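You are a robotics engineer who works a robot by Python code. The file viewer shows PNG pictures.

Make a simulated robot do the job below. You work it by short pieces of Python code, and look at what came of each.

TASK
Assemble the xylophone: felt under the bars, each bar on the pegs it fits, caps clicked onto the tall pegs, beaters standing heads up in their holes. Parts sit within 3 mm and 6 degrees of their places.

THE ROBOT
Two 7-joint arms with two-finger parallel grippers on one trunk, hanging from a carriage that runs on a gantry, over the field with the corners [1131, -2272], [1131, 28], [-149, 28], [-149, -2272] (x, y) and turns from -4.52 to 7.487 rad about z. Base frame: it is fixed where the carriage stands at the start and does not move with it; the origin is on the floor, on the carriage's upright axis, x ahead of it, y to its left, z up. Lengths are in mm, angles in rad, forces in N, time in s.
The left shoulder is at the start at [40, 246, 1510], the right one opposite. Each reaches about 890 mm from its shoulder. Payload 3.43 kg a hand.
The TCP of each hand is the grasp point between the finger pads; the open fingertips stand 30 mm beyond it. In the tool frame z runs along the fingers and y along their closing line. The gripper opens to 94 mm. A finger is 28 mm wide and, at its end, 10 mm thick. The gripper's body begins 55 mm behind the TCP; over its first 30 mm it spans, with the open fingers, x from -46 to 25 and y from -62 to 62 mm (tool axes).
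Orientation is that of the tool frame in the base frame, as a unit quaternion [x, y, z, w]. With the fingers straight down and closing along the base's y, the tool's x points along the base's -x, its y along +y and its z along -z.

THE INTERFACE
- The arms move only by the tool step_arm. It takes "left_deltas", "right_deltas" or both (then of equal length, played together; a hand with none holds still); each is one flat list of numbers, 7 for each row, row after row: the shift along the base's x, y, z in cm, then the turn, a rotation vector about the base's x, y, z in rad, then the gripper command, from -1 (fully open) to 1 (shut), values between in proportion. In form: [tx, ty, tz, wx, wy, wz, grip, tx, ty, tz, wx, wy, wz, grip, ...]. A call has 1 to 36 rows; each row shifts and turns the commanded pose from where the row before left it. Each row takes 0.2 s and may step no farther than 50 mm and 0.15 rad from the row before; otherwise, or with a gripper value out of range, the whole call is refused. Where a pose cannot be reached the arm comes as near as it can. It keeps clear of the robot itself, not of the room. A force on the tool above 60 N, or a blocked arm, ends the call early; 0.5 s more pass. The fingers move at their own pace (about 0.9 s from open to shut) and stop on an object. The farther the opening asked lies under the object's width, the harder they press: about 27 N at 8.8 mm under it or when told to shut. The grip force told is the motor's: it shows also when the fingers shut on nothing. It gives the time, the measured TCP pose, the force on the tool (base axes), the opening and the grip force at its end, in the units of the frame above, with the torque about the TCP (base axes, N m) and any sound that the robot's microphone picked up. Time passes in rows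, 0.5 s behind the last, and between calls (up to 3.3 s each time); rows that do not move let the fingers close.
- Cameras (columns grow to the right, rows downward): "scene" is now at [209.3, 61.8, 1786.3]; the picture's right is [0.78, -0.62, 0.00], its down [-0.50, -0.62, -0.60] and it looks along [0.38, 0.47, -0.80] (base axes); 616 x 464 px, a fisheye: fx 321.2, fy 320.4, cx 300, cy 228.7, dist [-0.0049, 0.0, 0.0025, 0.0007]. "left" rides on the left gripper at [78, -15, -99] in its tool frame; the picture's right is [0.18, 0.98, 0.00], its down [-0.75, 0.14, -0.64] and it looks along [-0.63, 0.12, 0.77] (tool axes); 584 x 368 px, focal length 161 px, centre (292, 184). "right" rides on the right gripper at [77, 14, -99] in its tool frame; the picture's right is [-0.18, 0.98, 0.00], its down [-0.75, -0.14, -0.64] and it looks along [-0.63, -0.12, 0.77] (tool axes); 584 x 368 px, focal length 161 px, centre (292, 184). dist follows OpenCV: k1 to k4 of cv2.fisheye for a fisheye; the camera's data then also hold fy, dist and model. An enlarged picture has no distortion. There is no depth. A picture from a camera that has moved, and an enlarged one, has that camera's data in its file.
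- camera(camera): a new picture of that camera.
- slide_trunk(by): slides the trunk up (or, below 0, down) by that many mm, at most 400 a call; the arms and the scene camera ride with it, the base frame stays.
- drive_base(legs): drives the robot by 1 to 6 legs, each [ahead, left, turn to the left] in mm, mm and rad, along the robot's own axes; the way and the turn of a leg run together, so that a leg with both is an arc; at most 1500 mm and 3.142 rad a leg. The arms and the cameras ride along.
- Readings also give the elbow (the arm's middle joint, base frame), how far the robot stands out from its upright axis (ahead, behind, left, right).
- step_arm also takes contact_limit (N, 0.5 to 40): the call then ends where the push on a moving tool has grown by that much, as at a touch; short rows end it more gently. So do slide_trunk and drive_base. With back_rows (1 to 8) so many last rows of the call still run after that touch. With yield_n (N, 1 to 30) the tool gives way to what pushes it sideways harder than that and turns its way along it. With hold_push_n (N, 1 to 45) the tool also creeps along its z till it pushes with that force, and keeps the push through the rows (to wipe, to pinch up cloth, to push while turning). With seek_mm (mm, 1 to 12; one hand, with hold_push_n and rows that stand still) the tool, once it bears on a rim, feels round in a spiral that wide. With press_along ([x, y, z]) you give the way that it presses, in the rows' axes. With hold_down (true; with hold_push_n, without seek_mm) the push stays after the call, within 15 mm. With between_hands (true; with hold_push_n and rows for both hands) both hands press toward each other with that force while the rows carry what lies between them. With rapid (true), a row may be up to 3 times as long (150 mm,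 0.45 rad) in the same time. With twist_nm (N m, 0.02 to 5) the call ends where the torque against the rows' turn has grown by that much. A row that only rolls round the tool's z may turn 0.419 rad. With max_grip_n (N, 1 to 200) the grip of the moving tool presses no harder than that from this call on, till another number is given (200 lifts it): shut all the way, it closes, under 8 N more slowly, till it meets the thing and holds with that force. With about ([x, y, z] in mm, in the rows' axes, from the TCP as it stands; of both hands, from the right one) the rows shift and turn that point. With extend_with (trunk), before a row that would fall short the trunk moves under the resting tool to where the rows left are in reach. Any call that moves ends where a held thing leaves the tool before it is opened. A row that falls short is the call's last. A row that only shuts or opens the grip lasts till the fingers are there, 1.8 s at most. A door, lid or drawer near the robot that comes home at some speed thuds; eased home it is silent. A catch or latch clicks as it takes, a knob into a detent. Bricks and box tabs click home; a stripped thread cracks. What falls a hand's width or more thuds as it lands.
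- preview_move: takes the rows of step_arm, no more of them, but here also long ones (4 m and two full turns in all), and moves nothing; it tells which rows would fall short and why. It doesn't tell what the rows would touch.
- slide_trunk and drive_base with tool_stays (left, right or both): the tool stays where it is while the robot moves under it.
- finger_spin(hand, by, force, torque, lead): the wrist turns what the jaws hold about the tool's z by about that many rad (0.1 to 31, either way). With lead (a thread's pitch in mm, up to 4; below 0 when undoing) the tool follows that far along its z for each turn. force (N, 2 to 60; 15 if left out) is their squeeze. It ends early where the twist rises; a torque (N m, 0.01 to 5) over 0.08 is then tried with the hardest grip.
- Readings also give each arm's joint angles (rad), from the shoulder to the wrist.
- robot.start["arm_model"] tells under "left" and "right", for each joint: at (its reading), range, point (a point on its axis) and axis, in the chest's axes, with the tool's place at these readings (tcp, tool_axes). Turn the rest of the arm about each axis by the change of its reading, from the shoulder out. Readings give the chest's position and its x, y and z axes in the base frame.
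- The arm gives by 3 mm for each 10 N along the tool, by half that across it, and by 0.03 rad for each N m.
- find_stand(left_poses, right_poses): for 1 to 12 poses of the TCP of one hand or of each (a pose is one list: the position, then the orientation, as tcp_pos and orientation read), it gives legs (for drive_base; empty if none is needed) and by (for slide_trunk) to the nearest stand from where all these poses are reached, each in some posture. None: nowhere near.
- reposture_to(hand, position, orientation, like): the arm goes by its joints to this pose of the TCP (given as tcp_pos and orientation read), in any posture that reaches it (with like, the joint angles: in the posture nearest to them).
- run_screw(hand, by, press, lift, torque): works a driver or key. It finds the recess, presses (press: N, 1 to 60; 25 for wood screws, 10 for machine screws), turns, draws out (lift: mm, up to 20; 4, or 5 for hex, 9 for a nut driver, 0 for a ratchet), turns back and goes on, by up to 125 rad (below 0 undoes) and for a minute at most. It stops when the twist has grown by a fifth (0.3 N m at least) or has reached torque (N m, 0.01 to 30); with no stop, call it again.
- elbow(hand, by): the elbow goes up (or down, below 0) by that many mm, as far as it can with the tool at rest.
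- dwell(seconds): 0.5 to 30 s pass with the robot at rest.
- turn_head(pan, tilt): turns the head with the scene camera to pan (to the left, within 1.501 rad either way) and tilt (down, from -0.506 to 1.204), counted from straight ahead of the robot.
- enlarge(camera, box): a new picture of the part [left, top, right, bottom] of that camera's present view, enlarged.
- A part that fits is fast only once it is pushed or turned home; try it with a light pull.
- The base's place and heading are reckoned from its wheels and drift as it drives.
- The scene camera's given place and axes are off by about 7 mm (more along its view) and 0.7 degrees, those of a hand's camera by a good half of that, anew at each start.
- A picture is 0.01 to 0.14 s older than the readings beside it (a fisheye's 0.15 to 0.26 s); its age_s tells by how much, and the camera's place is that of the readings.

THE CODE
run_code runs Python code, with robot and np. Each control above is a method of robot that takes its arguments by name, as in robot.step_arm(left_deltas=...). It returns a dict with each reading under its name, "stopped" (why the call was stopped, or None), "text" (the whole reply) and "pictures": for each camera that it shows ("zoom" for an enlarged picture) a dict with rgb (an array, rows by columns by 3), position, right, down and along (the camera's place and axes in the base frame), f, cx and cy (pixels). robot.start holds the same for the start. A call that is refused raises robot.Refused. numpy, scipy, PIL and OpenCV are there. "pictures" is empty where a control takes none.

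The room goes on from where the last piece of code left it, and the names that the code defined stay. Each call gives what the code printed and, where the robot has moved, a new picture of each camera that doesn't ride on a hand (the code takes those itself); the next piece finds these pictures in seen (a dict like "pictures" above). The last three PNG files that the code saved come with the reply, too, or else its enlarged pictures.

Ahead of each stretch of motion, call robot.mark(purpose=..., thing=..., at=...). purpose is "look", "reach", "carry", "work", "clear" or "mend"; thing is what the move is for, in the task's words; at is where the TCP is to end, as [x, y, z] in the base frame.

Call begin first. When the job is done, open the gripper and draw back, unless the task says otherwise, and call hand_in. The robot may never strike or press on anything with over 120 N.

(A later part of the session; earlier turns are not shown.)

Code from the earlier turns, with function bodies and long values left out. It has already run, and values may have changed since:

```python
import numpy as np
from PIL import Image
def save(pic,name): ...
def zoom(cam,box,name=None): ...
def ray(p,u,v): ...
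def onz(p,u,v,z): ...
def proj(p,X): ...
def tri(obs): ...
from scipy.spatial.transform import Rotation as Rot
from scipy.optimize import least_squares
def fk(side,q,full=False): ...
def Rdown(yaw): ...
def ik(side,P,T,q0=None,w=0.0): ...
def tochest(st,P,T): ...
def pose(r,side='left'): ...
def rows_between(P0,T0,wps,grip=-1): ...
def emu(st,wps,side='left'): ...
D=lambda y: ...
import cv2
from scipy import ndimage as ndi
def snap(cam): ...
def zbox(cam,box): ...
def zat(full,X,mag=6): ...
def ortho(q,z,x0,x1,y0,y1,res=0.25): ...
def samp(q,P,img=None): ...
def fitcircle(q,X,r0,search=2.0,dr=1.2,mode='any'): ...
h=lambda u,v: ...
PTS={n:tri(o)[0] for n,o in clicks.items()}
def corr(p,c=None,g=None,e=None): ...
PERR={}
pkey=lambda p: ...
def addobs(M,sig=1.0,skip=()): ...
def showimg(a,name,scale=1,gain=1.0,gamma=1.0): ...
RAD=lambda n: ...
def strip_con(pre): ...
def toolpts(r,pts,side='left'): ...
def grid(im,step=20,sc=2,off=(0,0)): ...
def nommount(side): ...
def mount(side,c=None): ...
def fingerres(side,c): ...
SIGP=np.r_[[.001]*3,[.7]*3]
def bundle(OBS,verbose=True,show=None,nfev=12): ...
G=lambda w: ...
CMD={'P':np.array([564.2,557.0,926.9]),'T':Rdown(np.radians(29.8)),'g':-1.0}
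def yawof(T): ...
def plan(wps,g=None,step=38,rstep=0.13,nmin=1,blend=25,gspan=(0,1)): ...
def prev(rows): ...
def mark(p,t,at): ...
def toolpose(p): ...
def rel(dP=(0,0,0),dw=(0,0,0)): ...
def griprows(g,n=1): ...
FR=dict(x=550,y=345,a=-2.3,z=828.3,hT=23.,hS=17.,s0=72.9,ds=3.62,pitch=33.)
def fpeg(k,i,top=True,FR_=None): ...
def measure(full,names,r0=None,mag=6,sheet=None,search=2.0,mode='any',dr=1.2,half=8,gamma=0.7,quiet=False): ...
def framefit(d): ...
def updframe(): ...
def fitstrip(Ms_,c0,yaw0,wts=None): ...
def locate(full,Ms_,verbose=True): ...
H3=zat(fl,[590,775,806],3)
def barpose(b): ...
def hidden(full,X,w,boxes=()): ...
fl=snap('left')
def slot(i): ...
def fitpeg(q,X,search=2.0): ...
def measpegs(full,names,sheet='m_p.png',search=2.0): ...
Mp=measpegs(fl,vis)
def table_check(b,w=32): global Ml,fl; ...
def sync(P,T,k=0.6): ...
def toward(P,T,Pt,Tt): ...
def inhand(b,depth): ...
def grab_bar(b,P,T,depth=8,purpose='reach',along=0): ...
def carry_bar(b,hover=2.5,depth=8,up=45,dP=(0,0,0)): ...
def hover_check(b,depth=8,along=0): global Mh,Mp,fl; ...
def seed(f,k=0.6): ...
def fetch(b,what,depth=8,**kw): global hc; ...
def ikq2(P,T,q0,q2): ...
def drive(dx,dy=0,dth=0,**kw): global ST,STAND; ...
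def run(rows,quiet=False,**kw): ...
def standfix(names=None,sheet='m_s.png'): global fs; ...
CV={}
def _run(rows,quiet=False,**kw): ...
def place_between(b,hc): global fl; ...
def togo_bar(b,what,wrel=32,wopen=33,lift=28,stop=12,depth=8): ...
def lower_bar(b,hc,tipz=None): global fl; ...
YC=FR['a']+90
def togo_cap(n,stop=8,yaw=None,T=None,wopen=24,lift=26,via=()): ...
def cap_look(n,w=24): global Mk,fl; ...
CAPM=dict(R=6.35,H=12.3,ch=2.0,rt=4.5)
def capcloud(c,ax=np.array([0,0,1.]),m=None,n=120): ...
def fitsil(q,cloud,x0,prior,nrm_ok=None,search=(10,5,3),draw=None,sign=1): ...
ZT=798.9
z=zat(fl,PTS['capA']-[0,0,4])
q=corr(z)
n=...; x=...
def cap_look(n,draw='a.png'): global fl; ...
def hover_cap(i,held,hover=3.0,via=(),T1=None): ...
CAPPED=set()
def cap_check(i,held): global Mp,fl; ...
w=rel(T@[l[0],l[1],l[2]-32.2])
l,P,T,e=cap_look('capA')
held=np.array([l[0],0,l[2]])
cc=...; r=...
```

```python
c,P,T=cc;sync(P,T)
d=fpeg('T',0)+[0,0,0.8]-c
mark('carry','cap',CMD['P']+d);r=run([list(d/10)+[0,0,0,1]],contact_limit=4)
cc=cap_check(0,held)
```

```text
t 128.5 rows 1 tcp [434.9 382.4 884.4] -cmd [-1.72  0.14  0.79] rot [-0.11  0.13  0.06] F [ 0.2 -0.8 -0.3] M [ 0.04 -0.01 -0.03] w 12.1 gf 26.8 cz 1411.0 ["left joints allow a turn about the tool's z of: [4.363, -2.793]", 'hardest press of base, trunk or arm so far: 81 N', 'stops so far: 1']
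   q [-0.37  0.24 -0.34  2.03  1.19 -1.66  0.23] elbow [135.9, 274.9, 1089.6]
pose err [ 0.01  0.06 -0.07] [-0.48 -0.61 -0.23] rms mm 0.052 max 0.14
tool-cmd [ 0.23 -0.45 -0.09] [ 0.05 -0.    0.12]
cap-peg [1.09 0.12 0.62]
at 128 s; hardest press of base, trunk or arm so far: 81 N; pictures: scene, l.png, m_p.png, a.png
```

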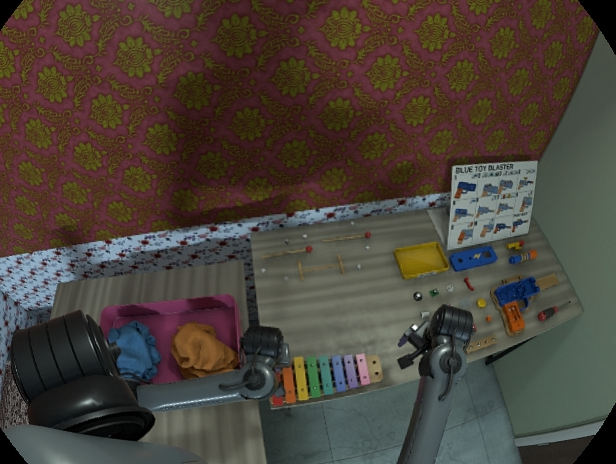

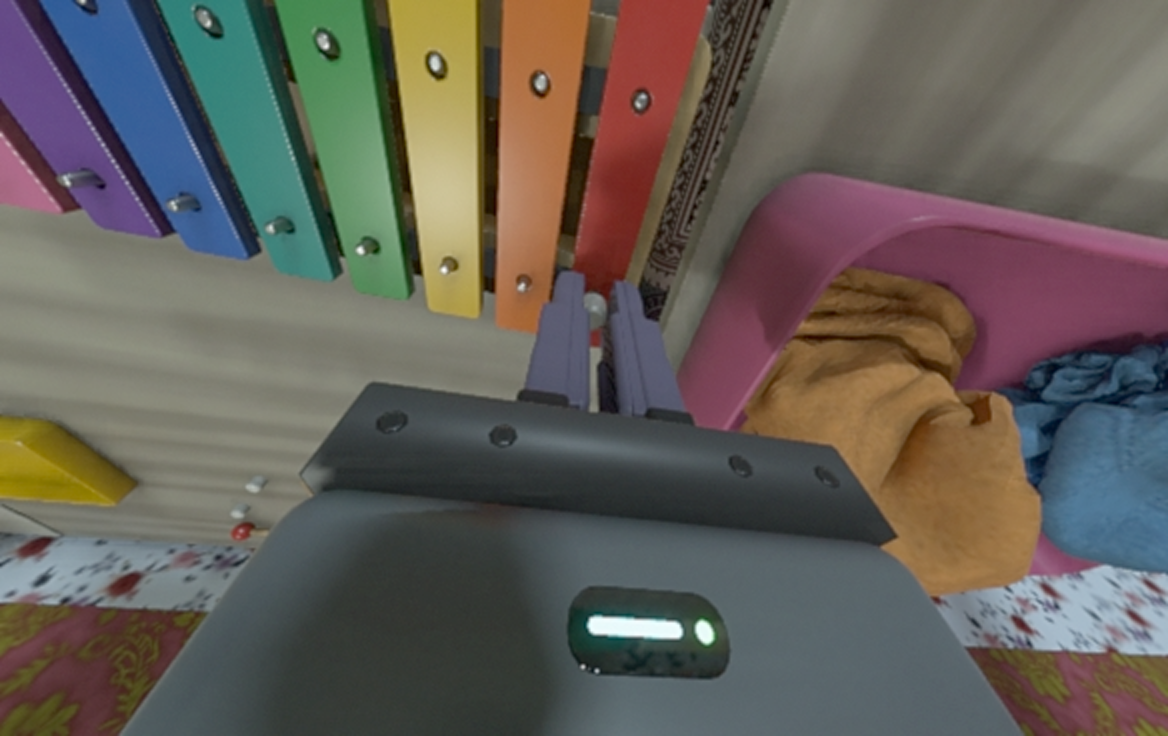

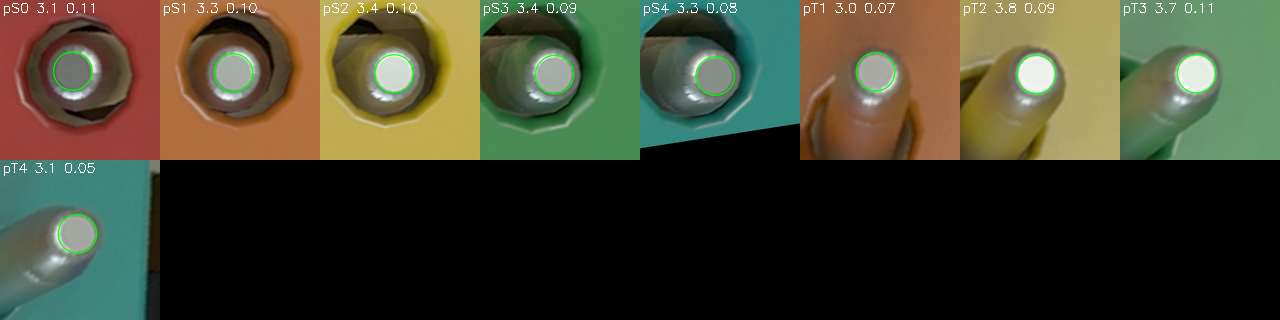

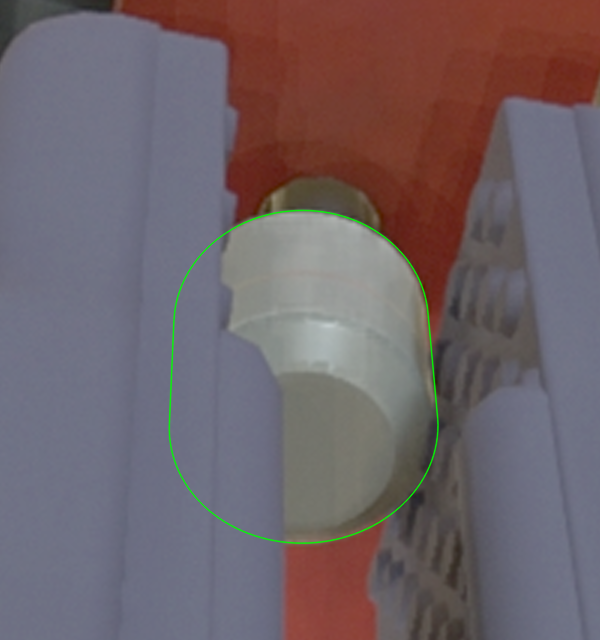

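```python
c,P,T=cc;sync(P,T);P0=CMD['P'].copy()
rows=[[-0.075,-0.01,-0.03,0,0,0,1]]+[[0,0,-0.15,0,0,0,1]]*7
mark('work','cap',P0+[0,0,-8]);r=run(rows,contact_limit=14);print(CMD['P']-P0)
cc=cap_check(0,held)
```

```text
STOPPED: stopped in row 8 (left hand): the force on the tool changed by as much as was asked; the commanded pose now lies on the row's line, as far along as the tool got
t 130.8 rows 8 tcp [435.8 382.1 878. ] -cmd [0. 0. 0.] rot [0. 0. 0.] F [-2.  -0.3  1. ] M [-0.01  0.01  0.02] w 12.1 gf 27.1 cz 1410.9 ["left joints allow a turn about the tool's z of: [4.538, -2.967]", 'heard: snap', 'hardest press of base, trunk or arm so far: 81 N', 'stops so far: 1', "stopped in row 8 (left hand): the force on the tool changed by as much as was asked; the commanded pose now lies on the row's line, as far along as the tool got"]
   q [-0.37  0.2  -0.32  2.01  1.19 -1.64  0.2 ] elbow [136.7, 264.0, 1088.2]
[-0.75 -0.1  -6.3 ]
pose err [ 0.02  0.18 -0.21] [ 1.7  -1.69 -0.94] rms mm 0.077 max 0.25
tool-cmd [-0.12 -0.32 -0.24] [-0.05  0.18  0.2 ]
cap-peg [ 0.02 -0.17 -5.88]
at 131 s; hardest press of base, trunk or arm so far: 81 N; pictures: scene, l.png, m_p.png, a.png
```

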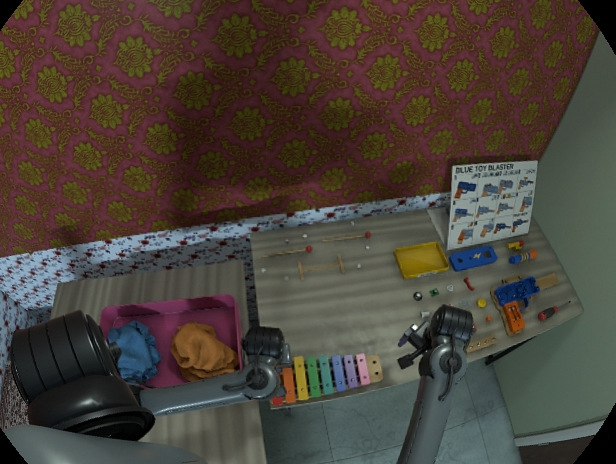

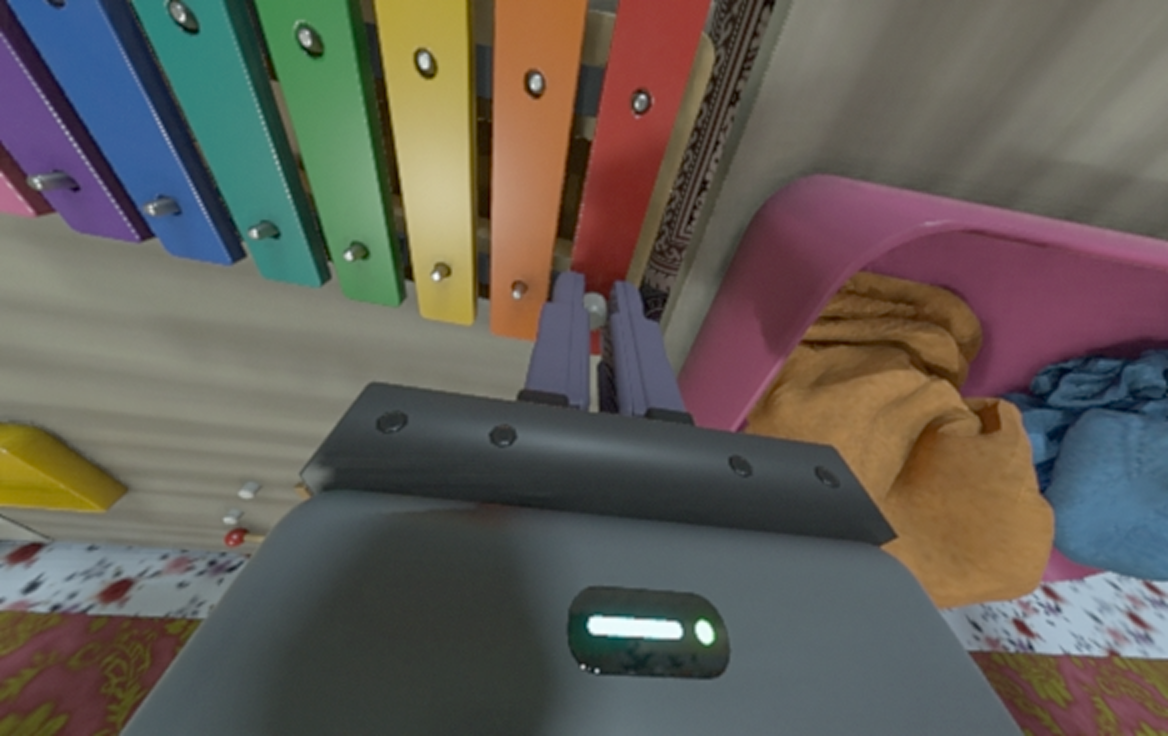

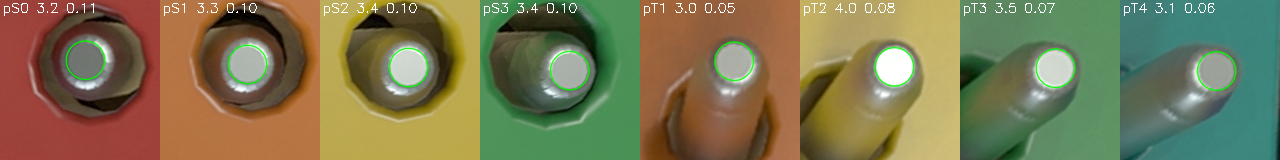

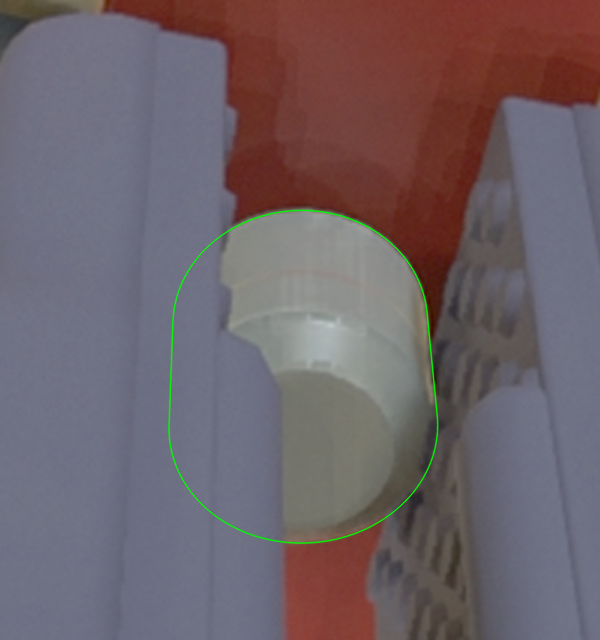

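```python
mark('work','cap',CMD['P']+[0,0,1.3]);r=run([[0,0,0.13,0,0,0,1]]+griprows(1,3),contact_limit=6)
print([l for l in r['text'].split('\n') if 'force' in l and l.startswith('left')])
cc=cap_check(0,held)
```

```text
t 131.8 rows 4 tcp [436.  382.6 877.4] -cmd [-0.01  0.71 -1.15] rot [ 0.19  0.12 -0.18] F [-1.6  0.6 -3. ] M [0.05 0.   0.01] w 12.1 gf 26.8 cz 1411.0 ["left joints allow a turn about the tool's z of: [4.538, -2.967]", 'hardest press of base, trunk or arm so far: 81 N', 'stops so far: 1']
   q [-0.37  0.2  -0.32  2.01  1.19 -1.64  0.2 ] elbow [139.7, 266.3, 1086.7]
['left_wrist_force: [-1.6, 0.6, -3.0]', 'left_mean force: [-1.53, 0.37, -2.17]', 'left_grasp_force: 26.8']
pose err [ 0.07  0.47 -0.3 ] [ 1.34 -2.28 -1.24] rms mm 0.092 max 0.22
tool-cmd [-0.12 -0.5  -1.27] [0.11 0.19 0.47]
cap-peg [ 0.01 -0.25 -5.61]
at 132 s; hardest press of base, trunk or arm so far: 81 N; pictures: scene, l.png, m_p.png, a.png
```

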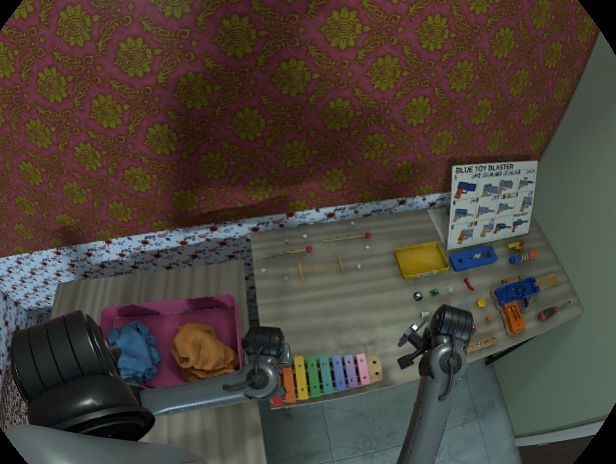

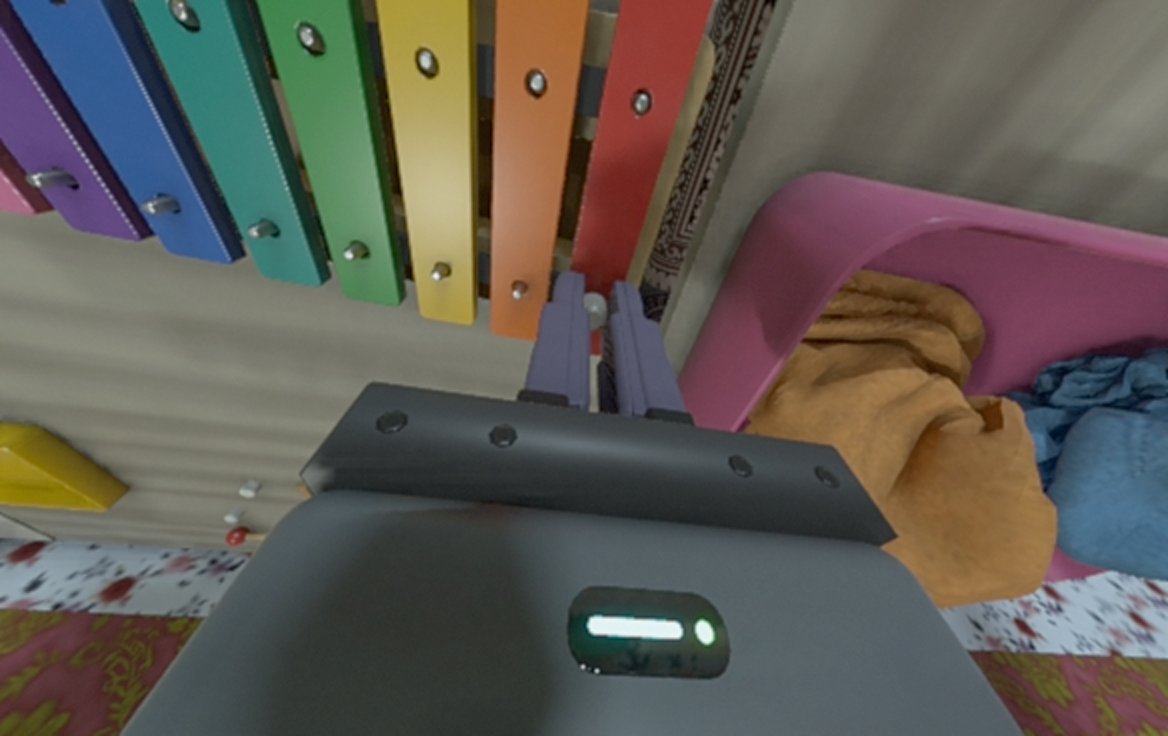

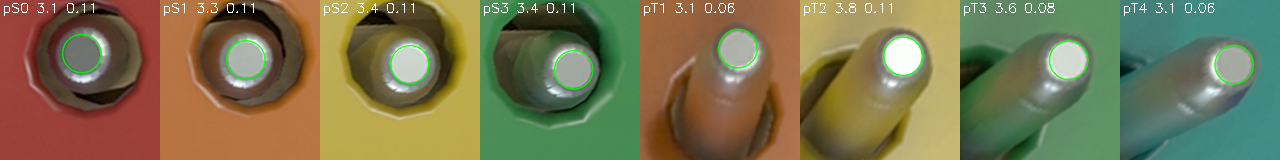

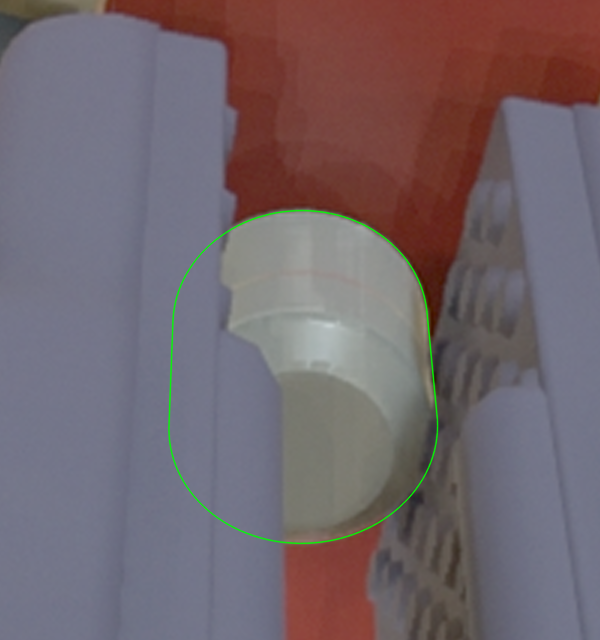

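```python
_p=print
def release_cap(i):
    CAPPED.add(i);mark('clear','cap',CMD['P']+[0,0,25]);return run([[0,0,-0.07,0,0,0,G(22)]],quiet=True)
def fetch_cap(n,i,**kw):
    global held,cc
    cc=None
    r=togo_cap(n,stop=0,wopen=22,**kw)
    if r['stopped']:return
    l,P,T,e=cap_look(n,draw='b.png')
    if e>0.4 or abs(l[0])>4 or abs(l[1])>2.5 or not 31<l[2]<34:print('check first');return
    r=run(griprows(1),quiet=True);held=np.array([l[0],0,l[2]])
    if not 10<r['left_gripper_width']<14:return
    r=hover_cap(i,held,hover=2.5)
    if not r['stopped']:cc=cap_check(i,held)
release_cap(0)
fetch_cap('capB',1)
```

```text
t 132.6 rows 1 tcp [435.9 382.5 877.5] -cmd [-0.11  0.61 -0.35] rot [-0.07 -0.44 -0.18] F [0.1 0.2 0.3] M [-0.01  0.02 -0.02] w 22.0 gf 0.0 cz 1411.0 ["left joints allow a turn about the tool's z of: [4.538, -2.967]", 'hardest press of base, trunk or arm so far: 81 N', 'stops so far: 1']
t 135.3 rows 11 tcp [509.4 668.5 831.4] -cmd [1.43 0.32 0.2 ] rot [ 0.16 -0.33 -0.47] F [-0.3 -0.2  1.6] M [ 0.02  0.01 -0.01] w 22.0 gf 0.0 cz 1411.0 ["left joints allow a turn about the tool's z of: [6.109, -4.887]", 'hardest press of base, trunk or arm so far: 81 N', 'stops so far: 1']
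   q [ 0.39  0.06  0.5   1.06  0.74 -1.37 -0.21] elbow [363.9, 361.5, 1107.9]
   tool-cmd [2.39 0.91 0.25] cap [ 0.06  0.76 -0.22] 0.12 120 cap bottom in tool [ 0.4   2.5  32.76]
t 136.0 rows 1 tcp [509.  668.2 831.1] -cmd [ 1.03  0.02 -0.1 ] rot [ 0.16 -0.33 -0.47] F [-1.   1.   0.4] M [-0.02  0.01  0.01] w 11.8 gf 27.2 cz 1411.0 ["left joints allow a turn about the tool's z of: [6.109, -4.887]", 'hardest press of base, trunk or arm so far: 81 N', 'stops so far: 1']
t 138.7 rows 11 tcp [468.1 379.2 886.2] -cmd [-0.54 -0.55  0.33] rot [-0.   -0.16 -0.3 ] F [ 0.4  0.5 -0.7] M [-0.02  0.01  0.03] w 11.8 gf 27.2 cz 1411.0 ["left joints allow a turn about the tool's z of: [4.538, -2.793]", 'hardest press of base, trunk or arm so far: 81 N', 'stops so far: 1']
   q [-0.29  0.25 -0.41  1.98  1.15 -1.69  0.32] elbow [154.5, 287.1, 1085.7]
pose err [ 0.07  0.39 -0.05] [ 0.09 -1.56 -2.24] rms mm 0.649 max 1.96
tool-cmd [ 0.03 -2.16  0.52] [-0.26 -0.05 -0.05]
cap-peg [ 0.06 -2.31  3.03]
at 139 s; hardest press of base, trunk or arm so far: 81 N; pictures: scene, l.png, m_p.png, a.png
```

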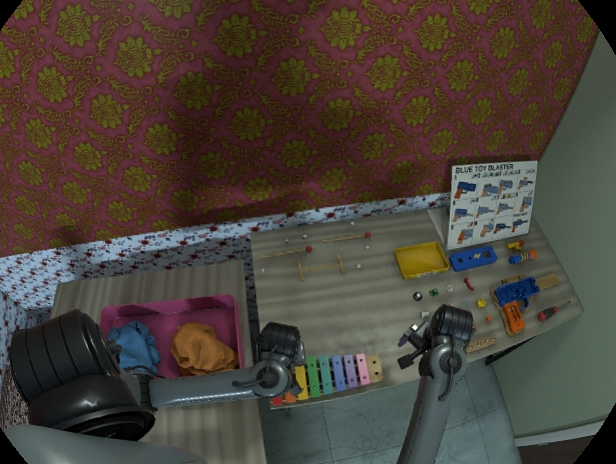

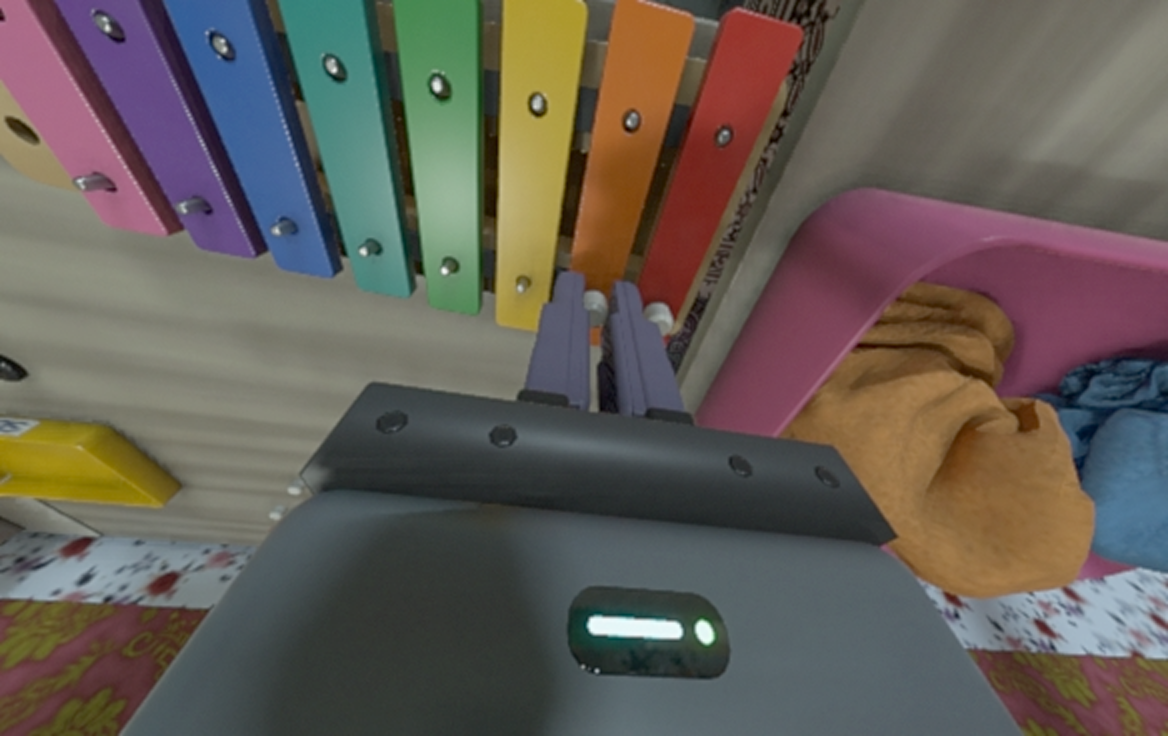

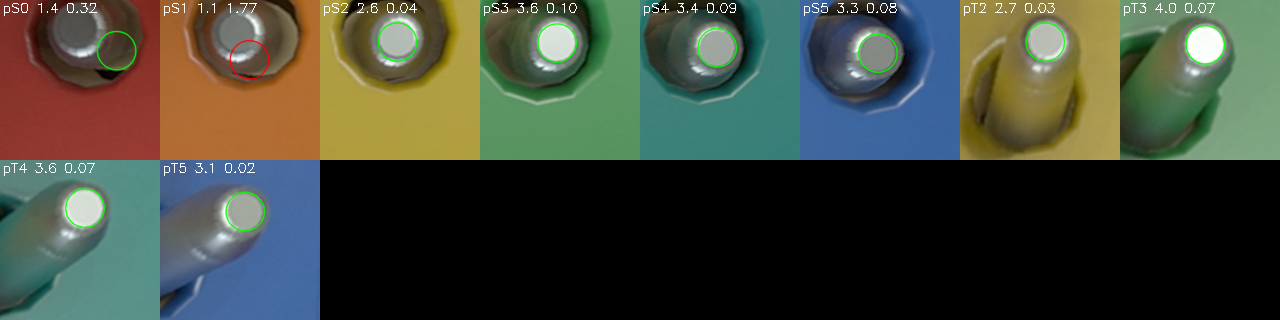

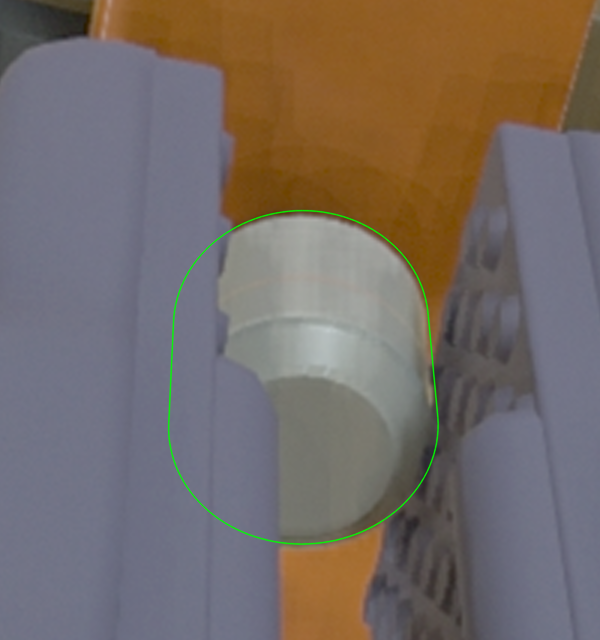

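```python
HOLEL={n:Rot.from_euler('z',-np.radians(FR['a'])).apply(PTS[n]-[FR['x'],FR['y'],0]) for n in('holeN','holeF')};print(HOLEL)
HOLEL['holeN'][0]+=0.3;HOLEL['holeF'][0]+=0.3
def setframe(x,y,a):
    FR.update(x=x,y=y,a=a)
    for k in 'TS':
        for i in range(8):PTS[f'p{k}{i}']=fpeg(k,i)
    for n,l in HOLEL.items():PTS[n]=Rot.from_euler('z',np.radians(a)).apply(l)+[x,y,0]
def cap_check(i,held,refine=True):
    global fl,Mp
    fl=snap('left');showimg(fl['rgb'],'l.png',2,gamma=0.7)
    vis=[f'p{k}{j}' for k in'ST' for j in range(8) if abs(j-i)<=4 and not(k=='T' and(j==i or j in CAPPED)) and not hidden(fl,fpeg(k,j),12)]
    seed(fl);Mp=measpegs(fl,vis,search=3.2,sheet=None);Mp={n:v for n,v in Mp.items() if v[4]<0.25};locate(fl,[Mp],verbose=False)
    Mp=measpegs(fl,vis,search=1.2);Mp={n:v for n,v in Mp.items() if v[4]<0.27}
    # the frame may have crept: fit its place and the view's error together
    ob=[(n,v[0],v[1]) for n,v in Mp.items()];f0=np.array([FR['x'],FR['y'],FR['a']]);seed(fl);e0=PERR[pkey(fl)].copy()
    def f(x):
        fr={**FR,'x':x[6],'y':x[7],'a':x[8]};out=[]
        for n,z,uv in ob:
            q=corr(z,e=x[:6]);X=fpeg(n[1],int(n[2]),FR_=fr);out+=list((proj(q,X)[0]-uv)*np.linalg.norm(X-q['position'])/q['f']/0.12)
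        return np.r_[out,(x[:6]-e0)/SIGP,(x[6:]-f0)/[.6,.6,.3]]
    r=least_squares(f,np.r_[e0,f0],loss='soft_l1',f_scale=1.5,x_scale=np.r_[SIGP,1,1,.3]);PERR[pkey(fl)]=r.x[:6];setframe(*r.x[6:])
    P,T=toolpose(fl);print(len(ob),'pegs rms',round(float(np.sqrt(np.mean(r.fun[:-9]**2)))*.12,3),'frame',r.x[6:],'tool-cmd',P-CMD['P'],np.degrees(Rot.from_matrix(T@CMD['T'].T).as_rotvec()))
    c=P+T@held;z=zat(fl,c+[0,0,4]);q=corr(z)
    if refine:
        x,e,k=fitsil(q,lambda x:capcloud(c+T@[x[0],0,0]),np.zeros(1),np.array([1.5]),nrm_ok=lambda p,N:(N[:,1]<-0.7)&(N[:,0]>-0.3),search=(6,3),sign=0)
        print('   shift along pads',x,round(e,2),k)
        if e<0.4 and k>8:c=c+T@[x[0],0,0]
    print('cap-peg',c-fpeg('T',i))
    a=np.clip(255*(z['rgb']/255.)**0.55,0,255).astype(np.uint8);a=cv2.resize(a,None,fx=3,fy=3,interpolation=cv2.INTER_CUBIC)
    from scipy.spatial import ConvexHull
    uv=proj(q,capcloud(c));hv=uv[ConvexHull(uv).vertices];cv2.polylines(a,[np.int32(((hv+.5)*3-.5)*16)],True,(0,255,0),1,cv2.LINE_AA,4)
    u,v=np.int32(uv.mean(0)*3);Image.fromarray(a[max(0,v-380):v+260,max(0,u-300):u+300]).save('a.png')
    return c,P,T
fs=snap('scene');Mf=measure(fs,['holeN','holeF'],sheet=None)
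cc=cap_check(1,held)
```

```text
{'holeN': array([151.68, -16.07, 828.7 ]), 'holeF': array([151.74,  15.74, 828.67])}
holeN     [0.16 0.16 0.  ] r 4.71 rms 0.07
holeF     [0.22 0.49 0.  ] r 4.71 rms 0.07
10 pegs rms 0.053 frame [549.69 342.48  -2.81] tool-cmd [ 0.21 -0.87 -0.05] [-0.13 -0.28 -0.34]
   shift along pads [-0.28] 0.08 18
cap-peg [ 0.02 -2.43  2.45]
at 139 s; hardest press of base, trunk or arm so far: 81 N; pictures: l.png, m_p.png, a.png
```

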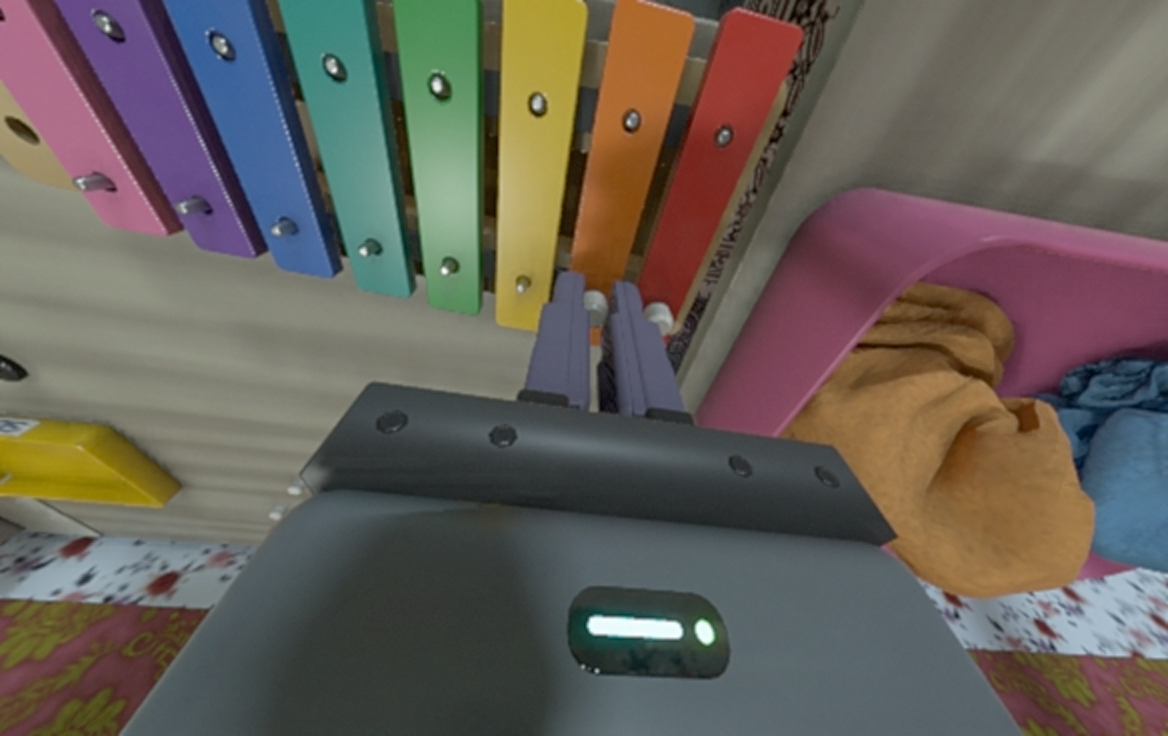

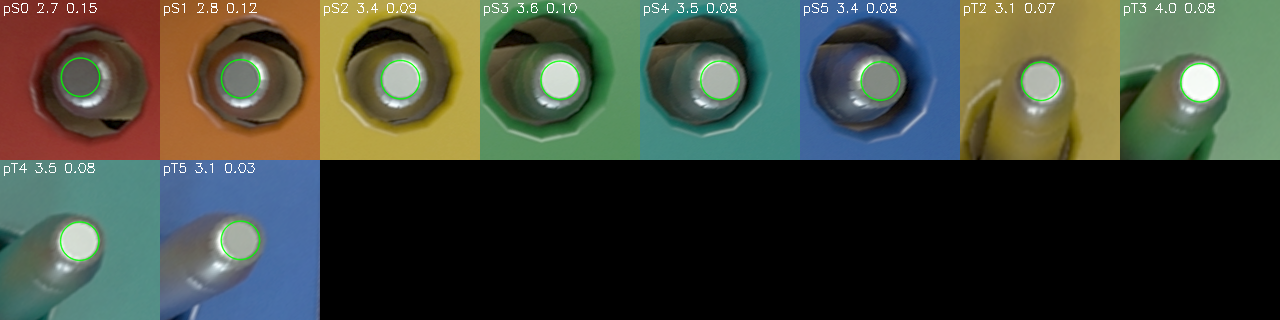

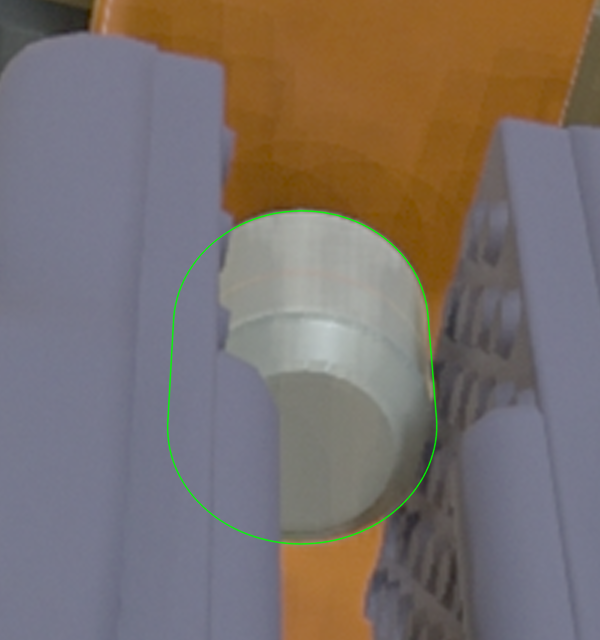

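```python
def press_cap(i,cc,limit=14):
    c,P,T=cc;off=P-CMD['P'];sync(P,T);P0=CMD['P'].copy()
    d=fpeg('T',i)+[0,0,1.0]-c;d[:2]+=0.3*off[:2];d[2]=min(d[2],0)
    rows=[list(d/10)+[0,0,0,1]]+[[0,0,-0.1,0,0,0,1]]+[[0,0,-0.15,0,0,0,1]]*8
    mark('work','cap',P0+d+[0,0,-7]);r=run(rows,contact_limit=limit)
    depth=(c+CMD['P']-P0-fpeg('T',i))[2];print('depth',round(depth,1))
    if 'snap' not in r['text']:print('NO SNAP');return False
    mark('work','cap',CMD['P']+[0,0,1]);r=run([[0,0,0.1,0,0,0,1]]+griprows(1,2),contact_limit=6,quiet=True)
    print('pull',r.get('left_mean force'));return True
ok=press_cap(1,cc);cc=cap_check(1,held)
```

```text
STOPPED: stopped in row 7 (left hand): the force on the tool changed by as much as was asked; the commanded pose now lies on the row's line, as far along as the tool got
t 140.7 rows 10 tcp [469.5 382.8 883.1] -cmd [0. 0. 0.] rot [0. 0. 0.] F [ 0.4 -0.4 -0.8] M [ 0.01 -0.01 -0.01] w 11.8 gf 27.4 cz 1410.8 ["left joints allow a turn about the tool's z of: [4.538, -2.793]", 'hardest press of base, trunk or arm so far: 81 N', 'stops so far: 1', "stopped in row 7 (left hand): the force on the tool changed by as much as was asked; the commanded pose now lies on the row's line, as far along as the tool got"]
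   q [-0.28  0.23 -0.38  1.97  1.14 -1.68  0.29] elbow [161.4, 282.2, 1082.1]
depth -3.0
NO SNAP
10 pegs rms 0.047 frame [549.62 342.43  -2.82] tool-cmd [1.08 0.77 1.65] [ 0.   -0.03 -0.18]
   shift along pads [-0.11] 0.2 18
cap-peg [ 1.06  0.75 -1.33]
at 141 s; hardest press of base, trunk or arm so far: 81 N; pictures: scene, l.png, m_p.png, a.png
```

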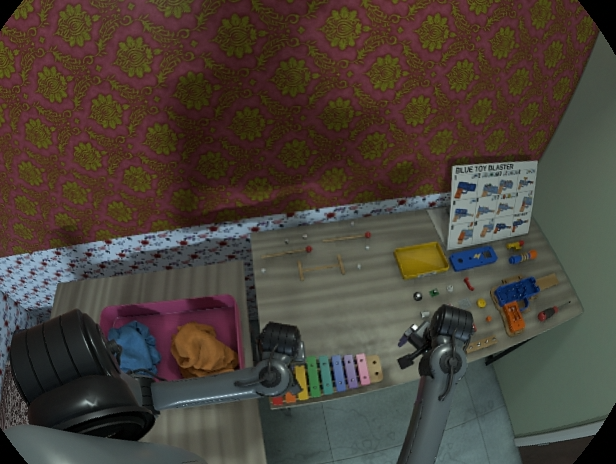

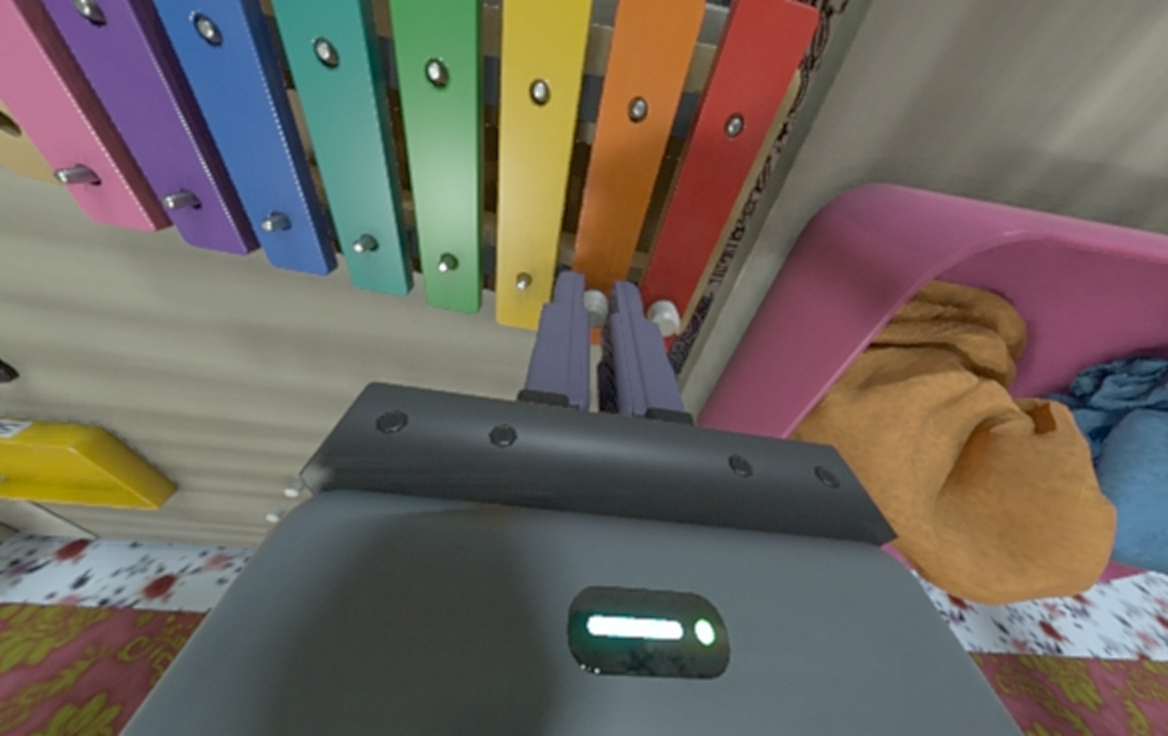

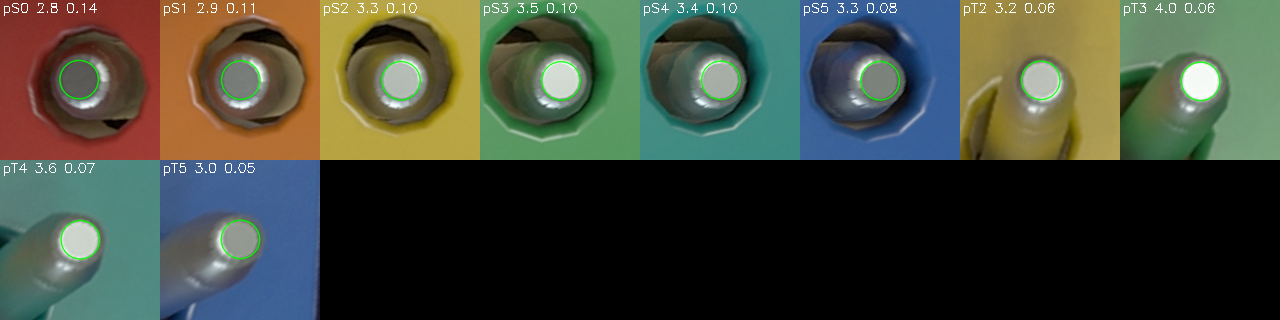

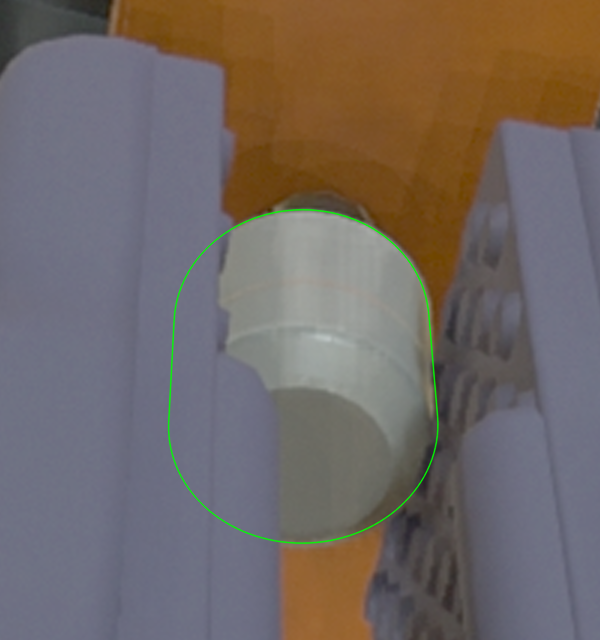

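```python
c,P,T=cc;sync(P,T,1.0);d=(fpeg('T',1)-c)*[.85,.85,0]+[0,0,0.3]
mark('mend','cap',CMD['P']+d);r=run([list(d/10)+[0,0,0,1]]+griprows(1,1),contact_limit=8)
cc=cap_check(1,held)
```

```text
t 141.3 rows 2 tcp [467.8 382.1 884. ] -cmd [-1.18  0.57  1.67] rot [0.07 0.03 0.08] F [-0.3  0.3 -0.2] M [ 0.01  0.02 -0.01] w 11.8 gf 27.9 cz 1410.9 ["left joints allow a turn about the tool's z of: [4.538, -2.793]", 'hardest press of base, trunk or arm so far: 81 N', 'stops so far: 1']
   q [-0.29  0.23 -0.38  1.97  1.15 -1.67  0.29] elbow [154.5, 281.2, 1083.6]
10 pegs rms 0.054 frame [549.83 342.65  -2.86] tool-cmd [-0.25  0.42 -0.  ] [ 0.06 -0.05 -0.05]
   shift along pads [-0.11] 0.17 18
cap-peg [-0.3   0.3  -1.04]
at 141 s; hardest press of base, trunk or arm so far: 81 N; pictures: scene, l.png, m_p.png, a.png
```

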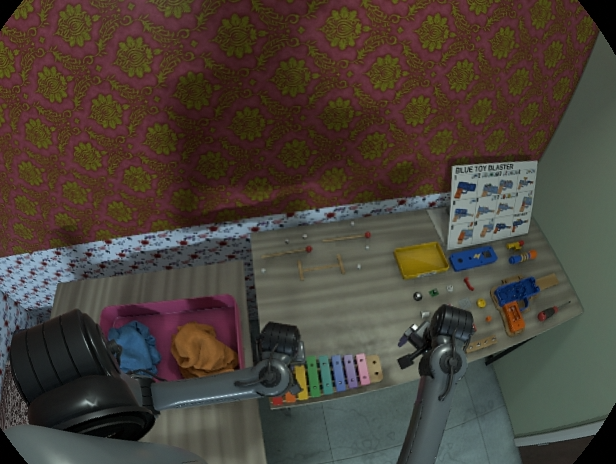

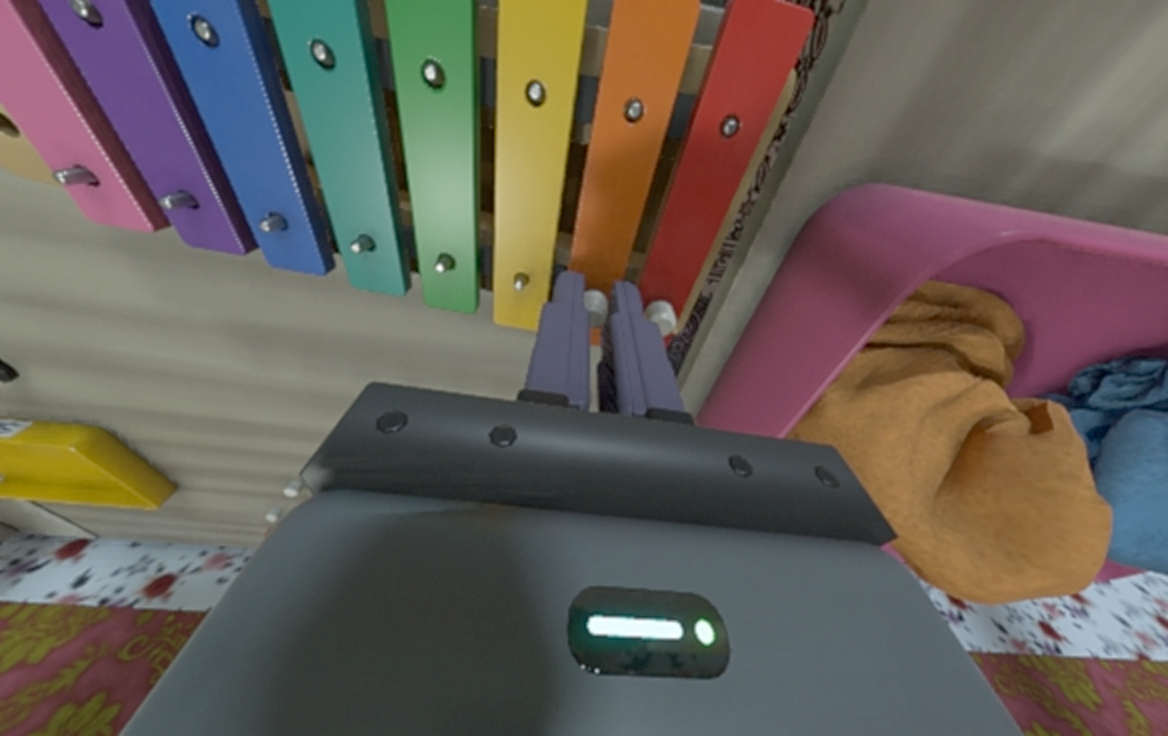

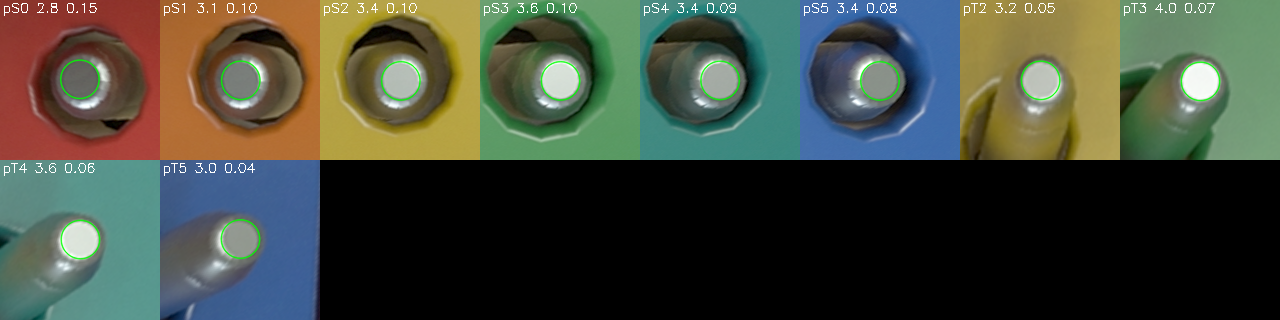

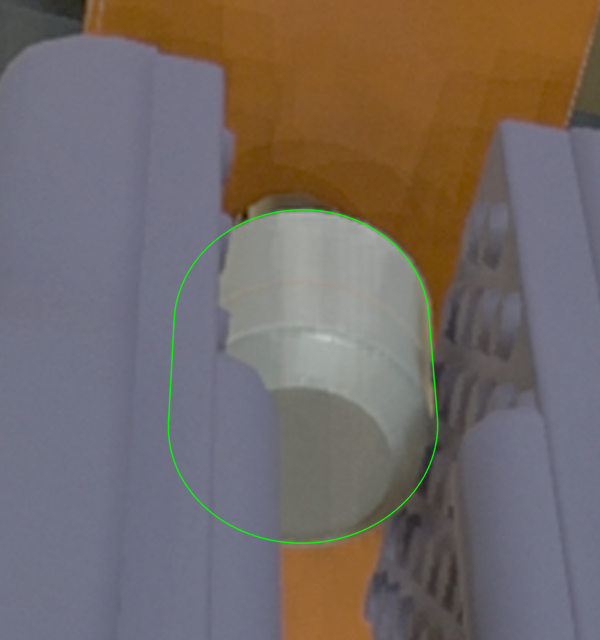

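```python
def press_cap(i,cc,limit=14,k=0.7,pull=0.9):
    c,P,T=cc;sync(P,T,1.0);P0=CMD['P'].copy()
    e=(fpeg('T',i)-c);d=np.r_[k*e[:2],0];n=int(np.ceil((-e[2]+11.5)/1.5))
    rows=[list((d+[0,0,-0.5])/10)+[0,0,0,1]]+[[0,0,-0.15,0,0,0,1]]*n
    mark('work','cap',P0+d+[0,0,e[2]-6]);r=run(rows,contact_limit=limit)
    depth=(c+CMD['P']-P0-fpeg('T',i))[2];print('depth',round(depth,1))
    if 'snap' not in r['text']:print('NO SNAP');return False
    mark('work','cap',CMD['P']+[0,0,1]);r=run([[0,0,pull/10,0,0,0,1]]+griprows(1,3),contact_limit=6,quiet=True)
    print('pull',r.get('left_mean force'));return True
ok=press_cap(1,cc,k=0.6);cc=cap_check(1,held)
```

```text
STOPPED: stopped in row 8 (left hand): the force on the tool changed by as much as was asked; the commanded pose now lies on the row's line, as far along as the tool got
t 143.4 rows 8 tcp [469.4 381.1 878.4] -cmd [0. 0. 0.] rot [0. 0. 0.] F [-0.5 -0.6  1.1] M [-0.02  0.03  0.02] w 11.8 gf 27.0 cz 1410.9 ["left joints allow a turn about the tool's z of: [4.712, -2.793]", 'heard: snap', 'hardest press of base, trunk or arm so far: 81 N', 'stops so far: 1', "stopped in row 8 (left hand): the force on the tool changed by as much as was asked; the commanded pose now lies on the row's line, as far along as the tool got"]
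   q [-0.29  0.2  -0.36  1.95  1.14 -1.66  0.27] elbow [159.2, 273.3, 1082.7]
depth -7.5
t 144.3 rows 4 tcp [469.6 381.6 878.5] -cmd [ 0.68 -0.17  1.77] rot [ 0.   -0.08  0.13] F [ 0.4 -1.3 -3.8] M [ 0.02  0.   -0.01] w 11.8 gf 26.9 cz 1410.9 ["left joints allow a turn about the tool's z of: [4.712, -2.793]", 'hardest press of base, trunk or arm so far: 81 N', 'stops so far: 1']
pull [0.58, -0.67, -3.54]
10 pegs rms 0.054 frame [550.08 343.05  -3.06] tool-cmd [ 0.47 -0.01  0.18] [-0.01 -0.07  0.08]
   shift along pads [-0.83] 0.12 18
cap-peg [ 0.05  0.13 -6.45]
at 144 s; hardest press of base, trunk or arm so far: 81 N; pictures: scene, l.png, m_p.png, a.png
```

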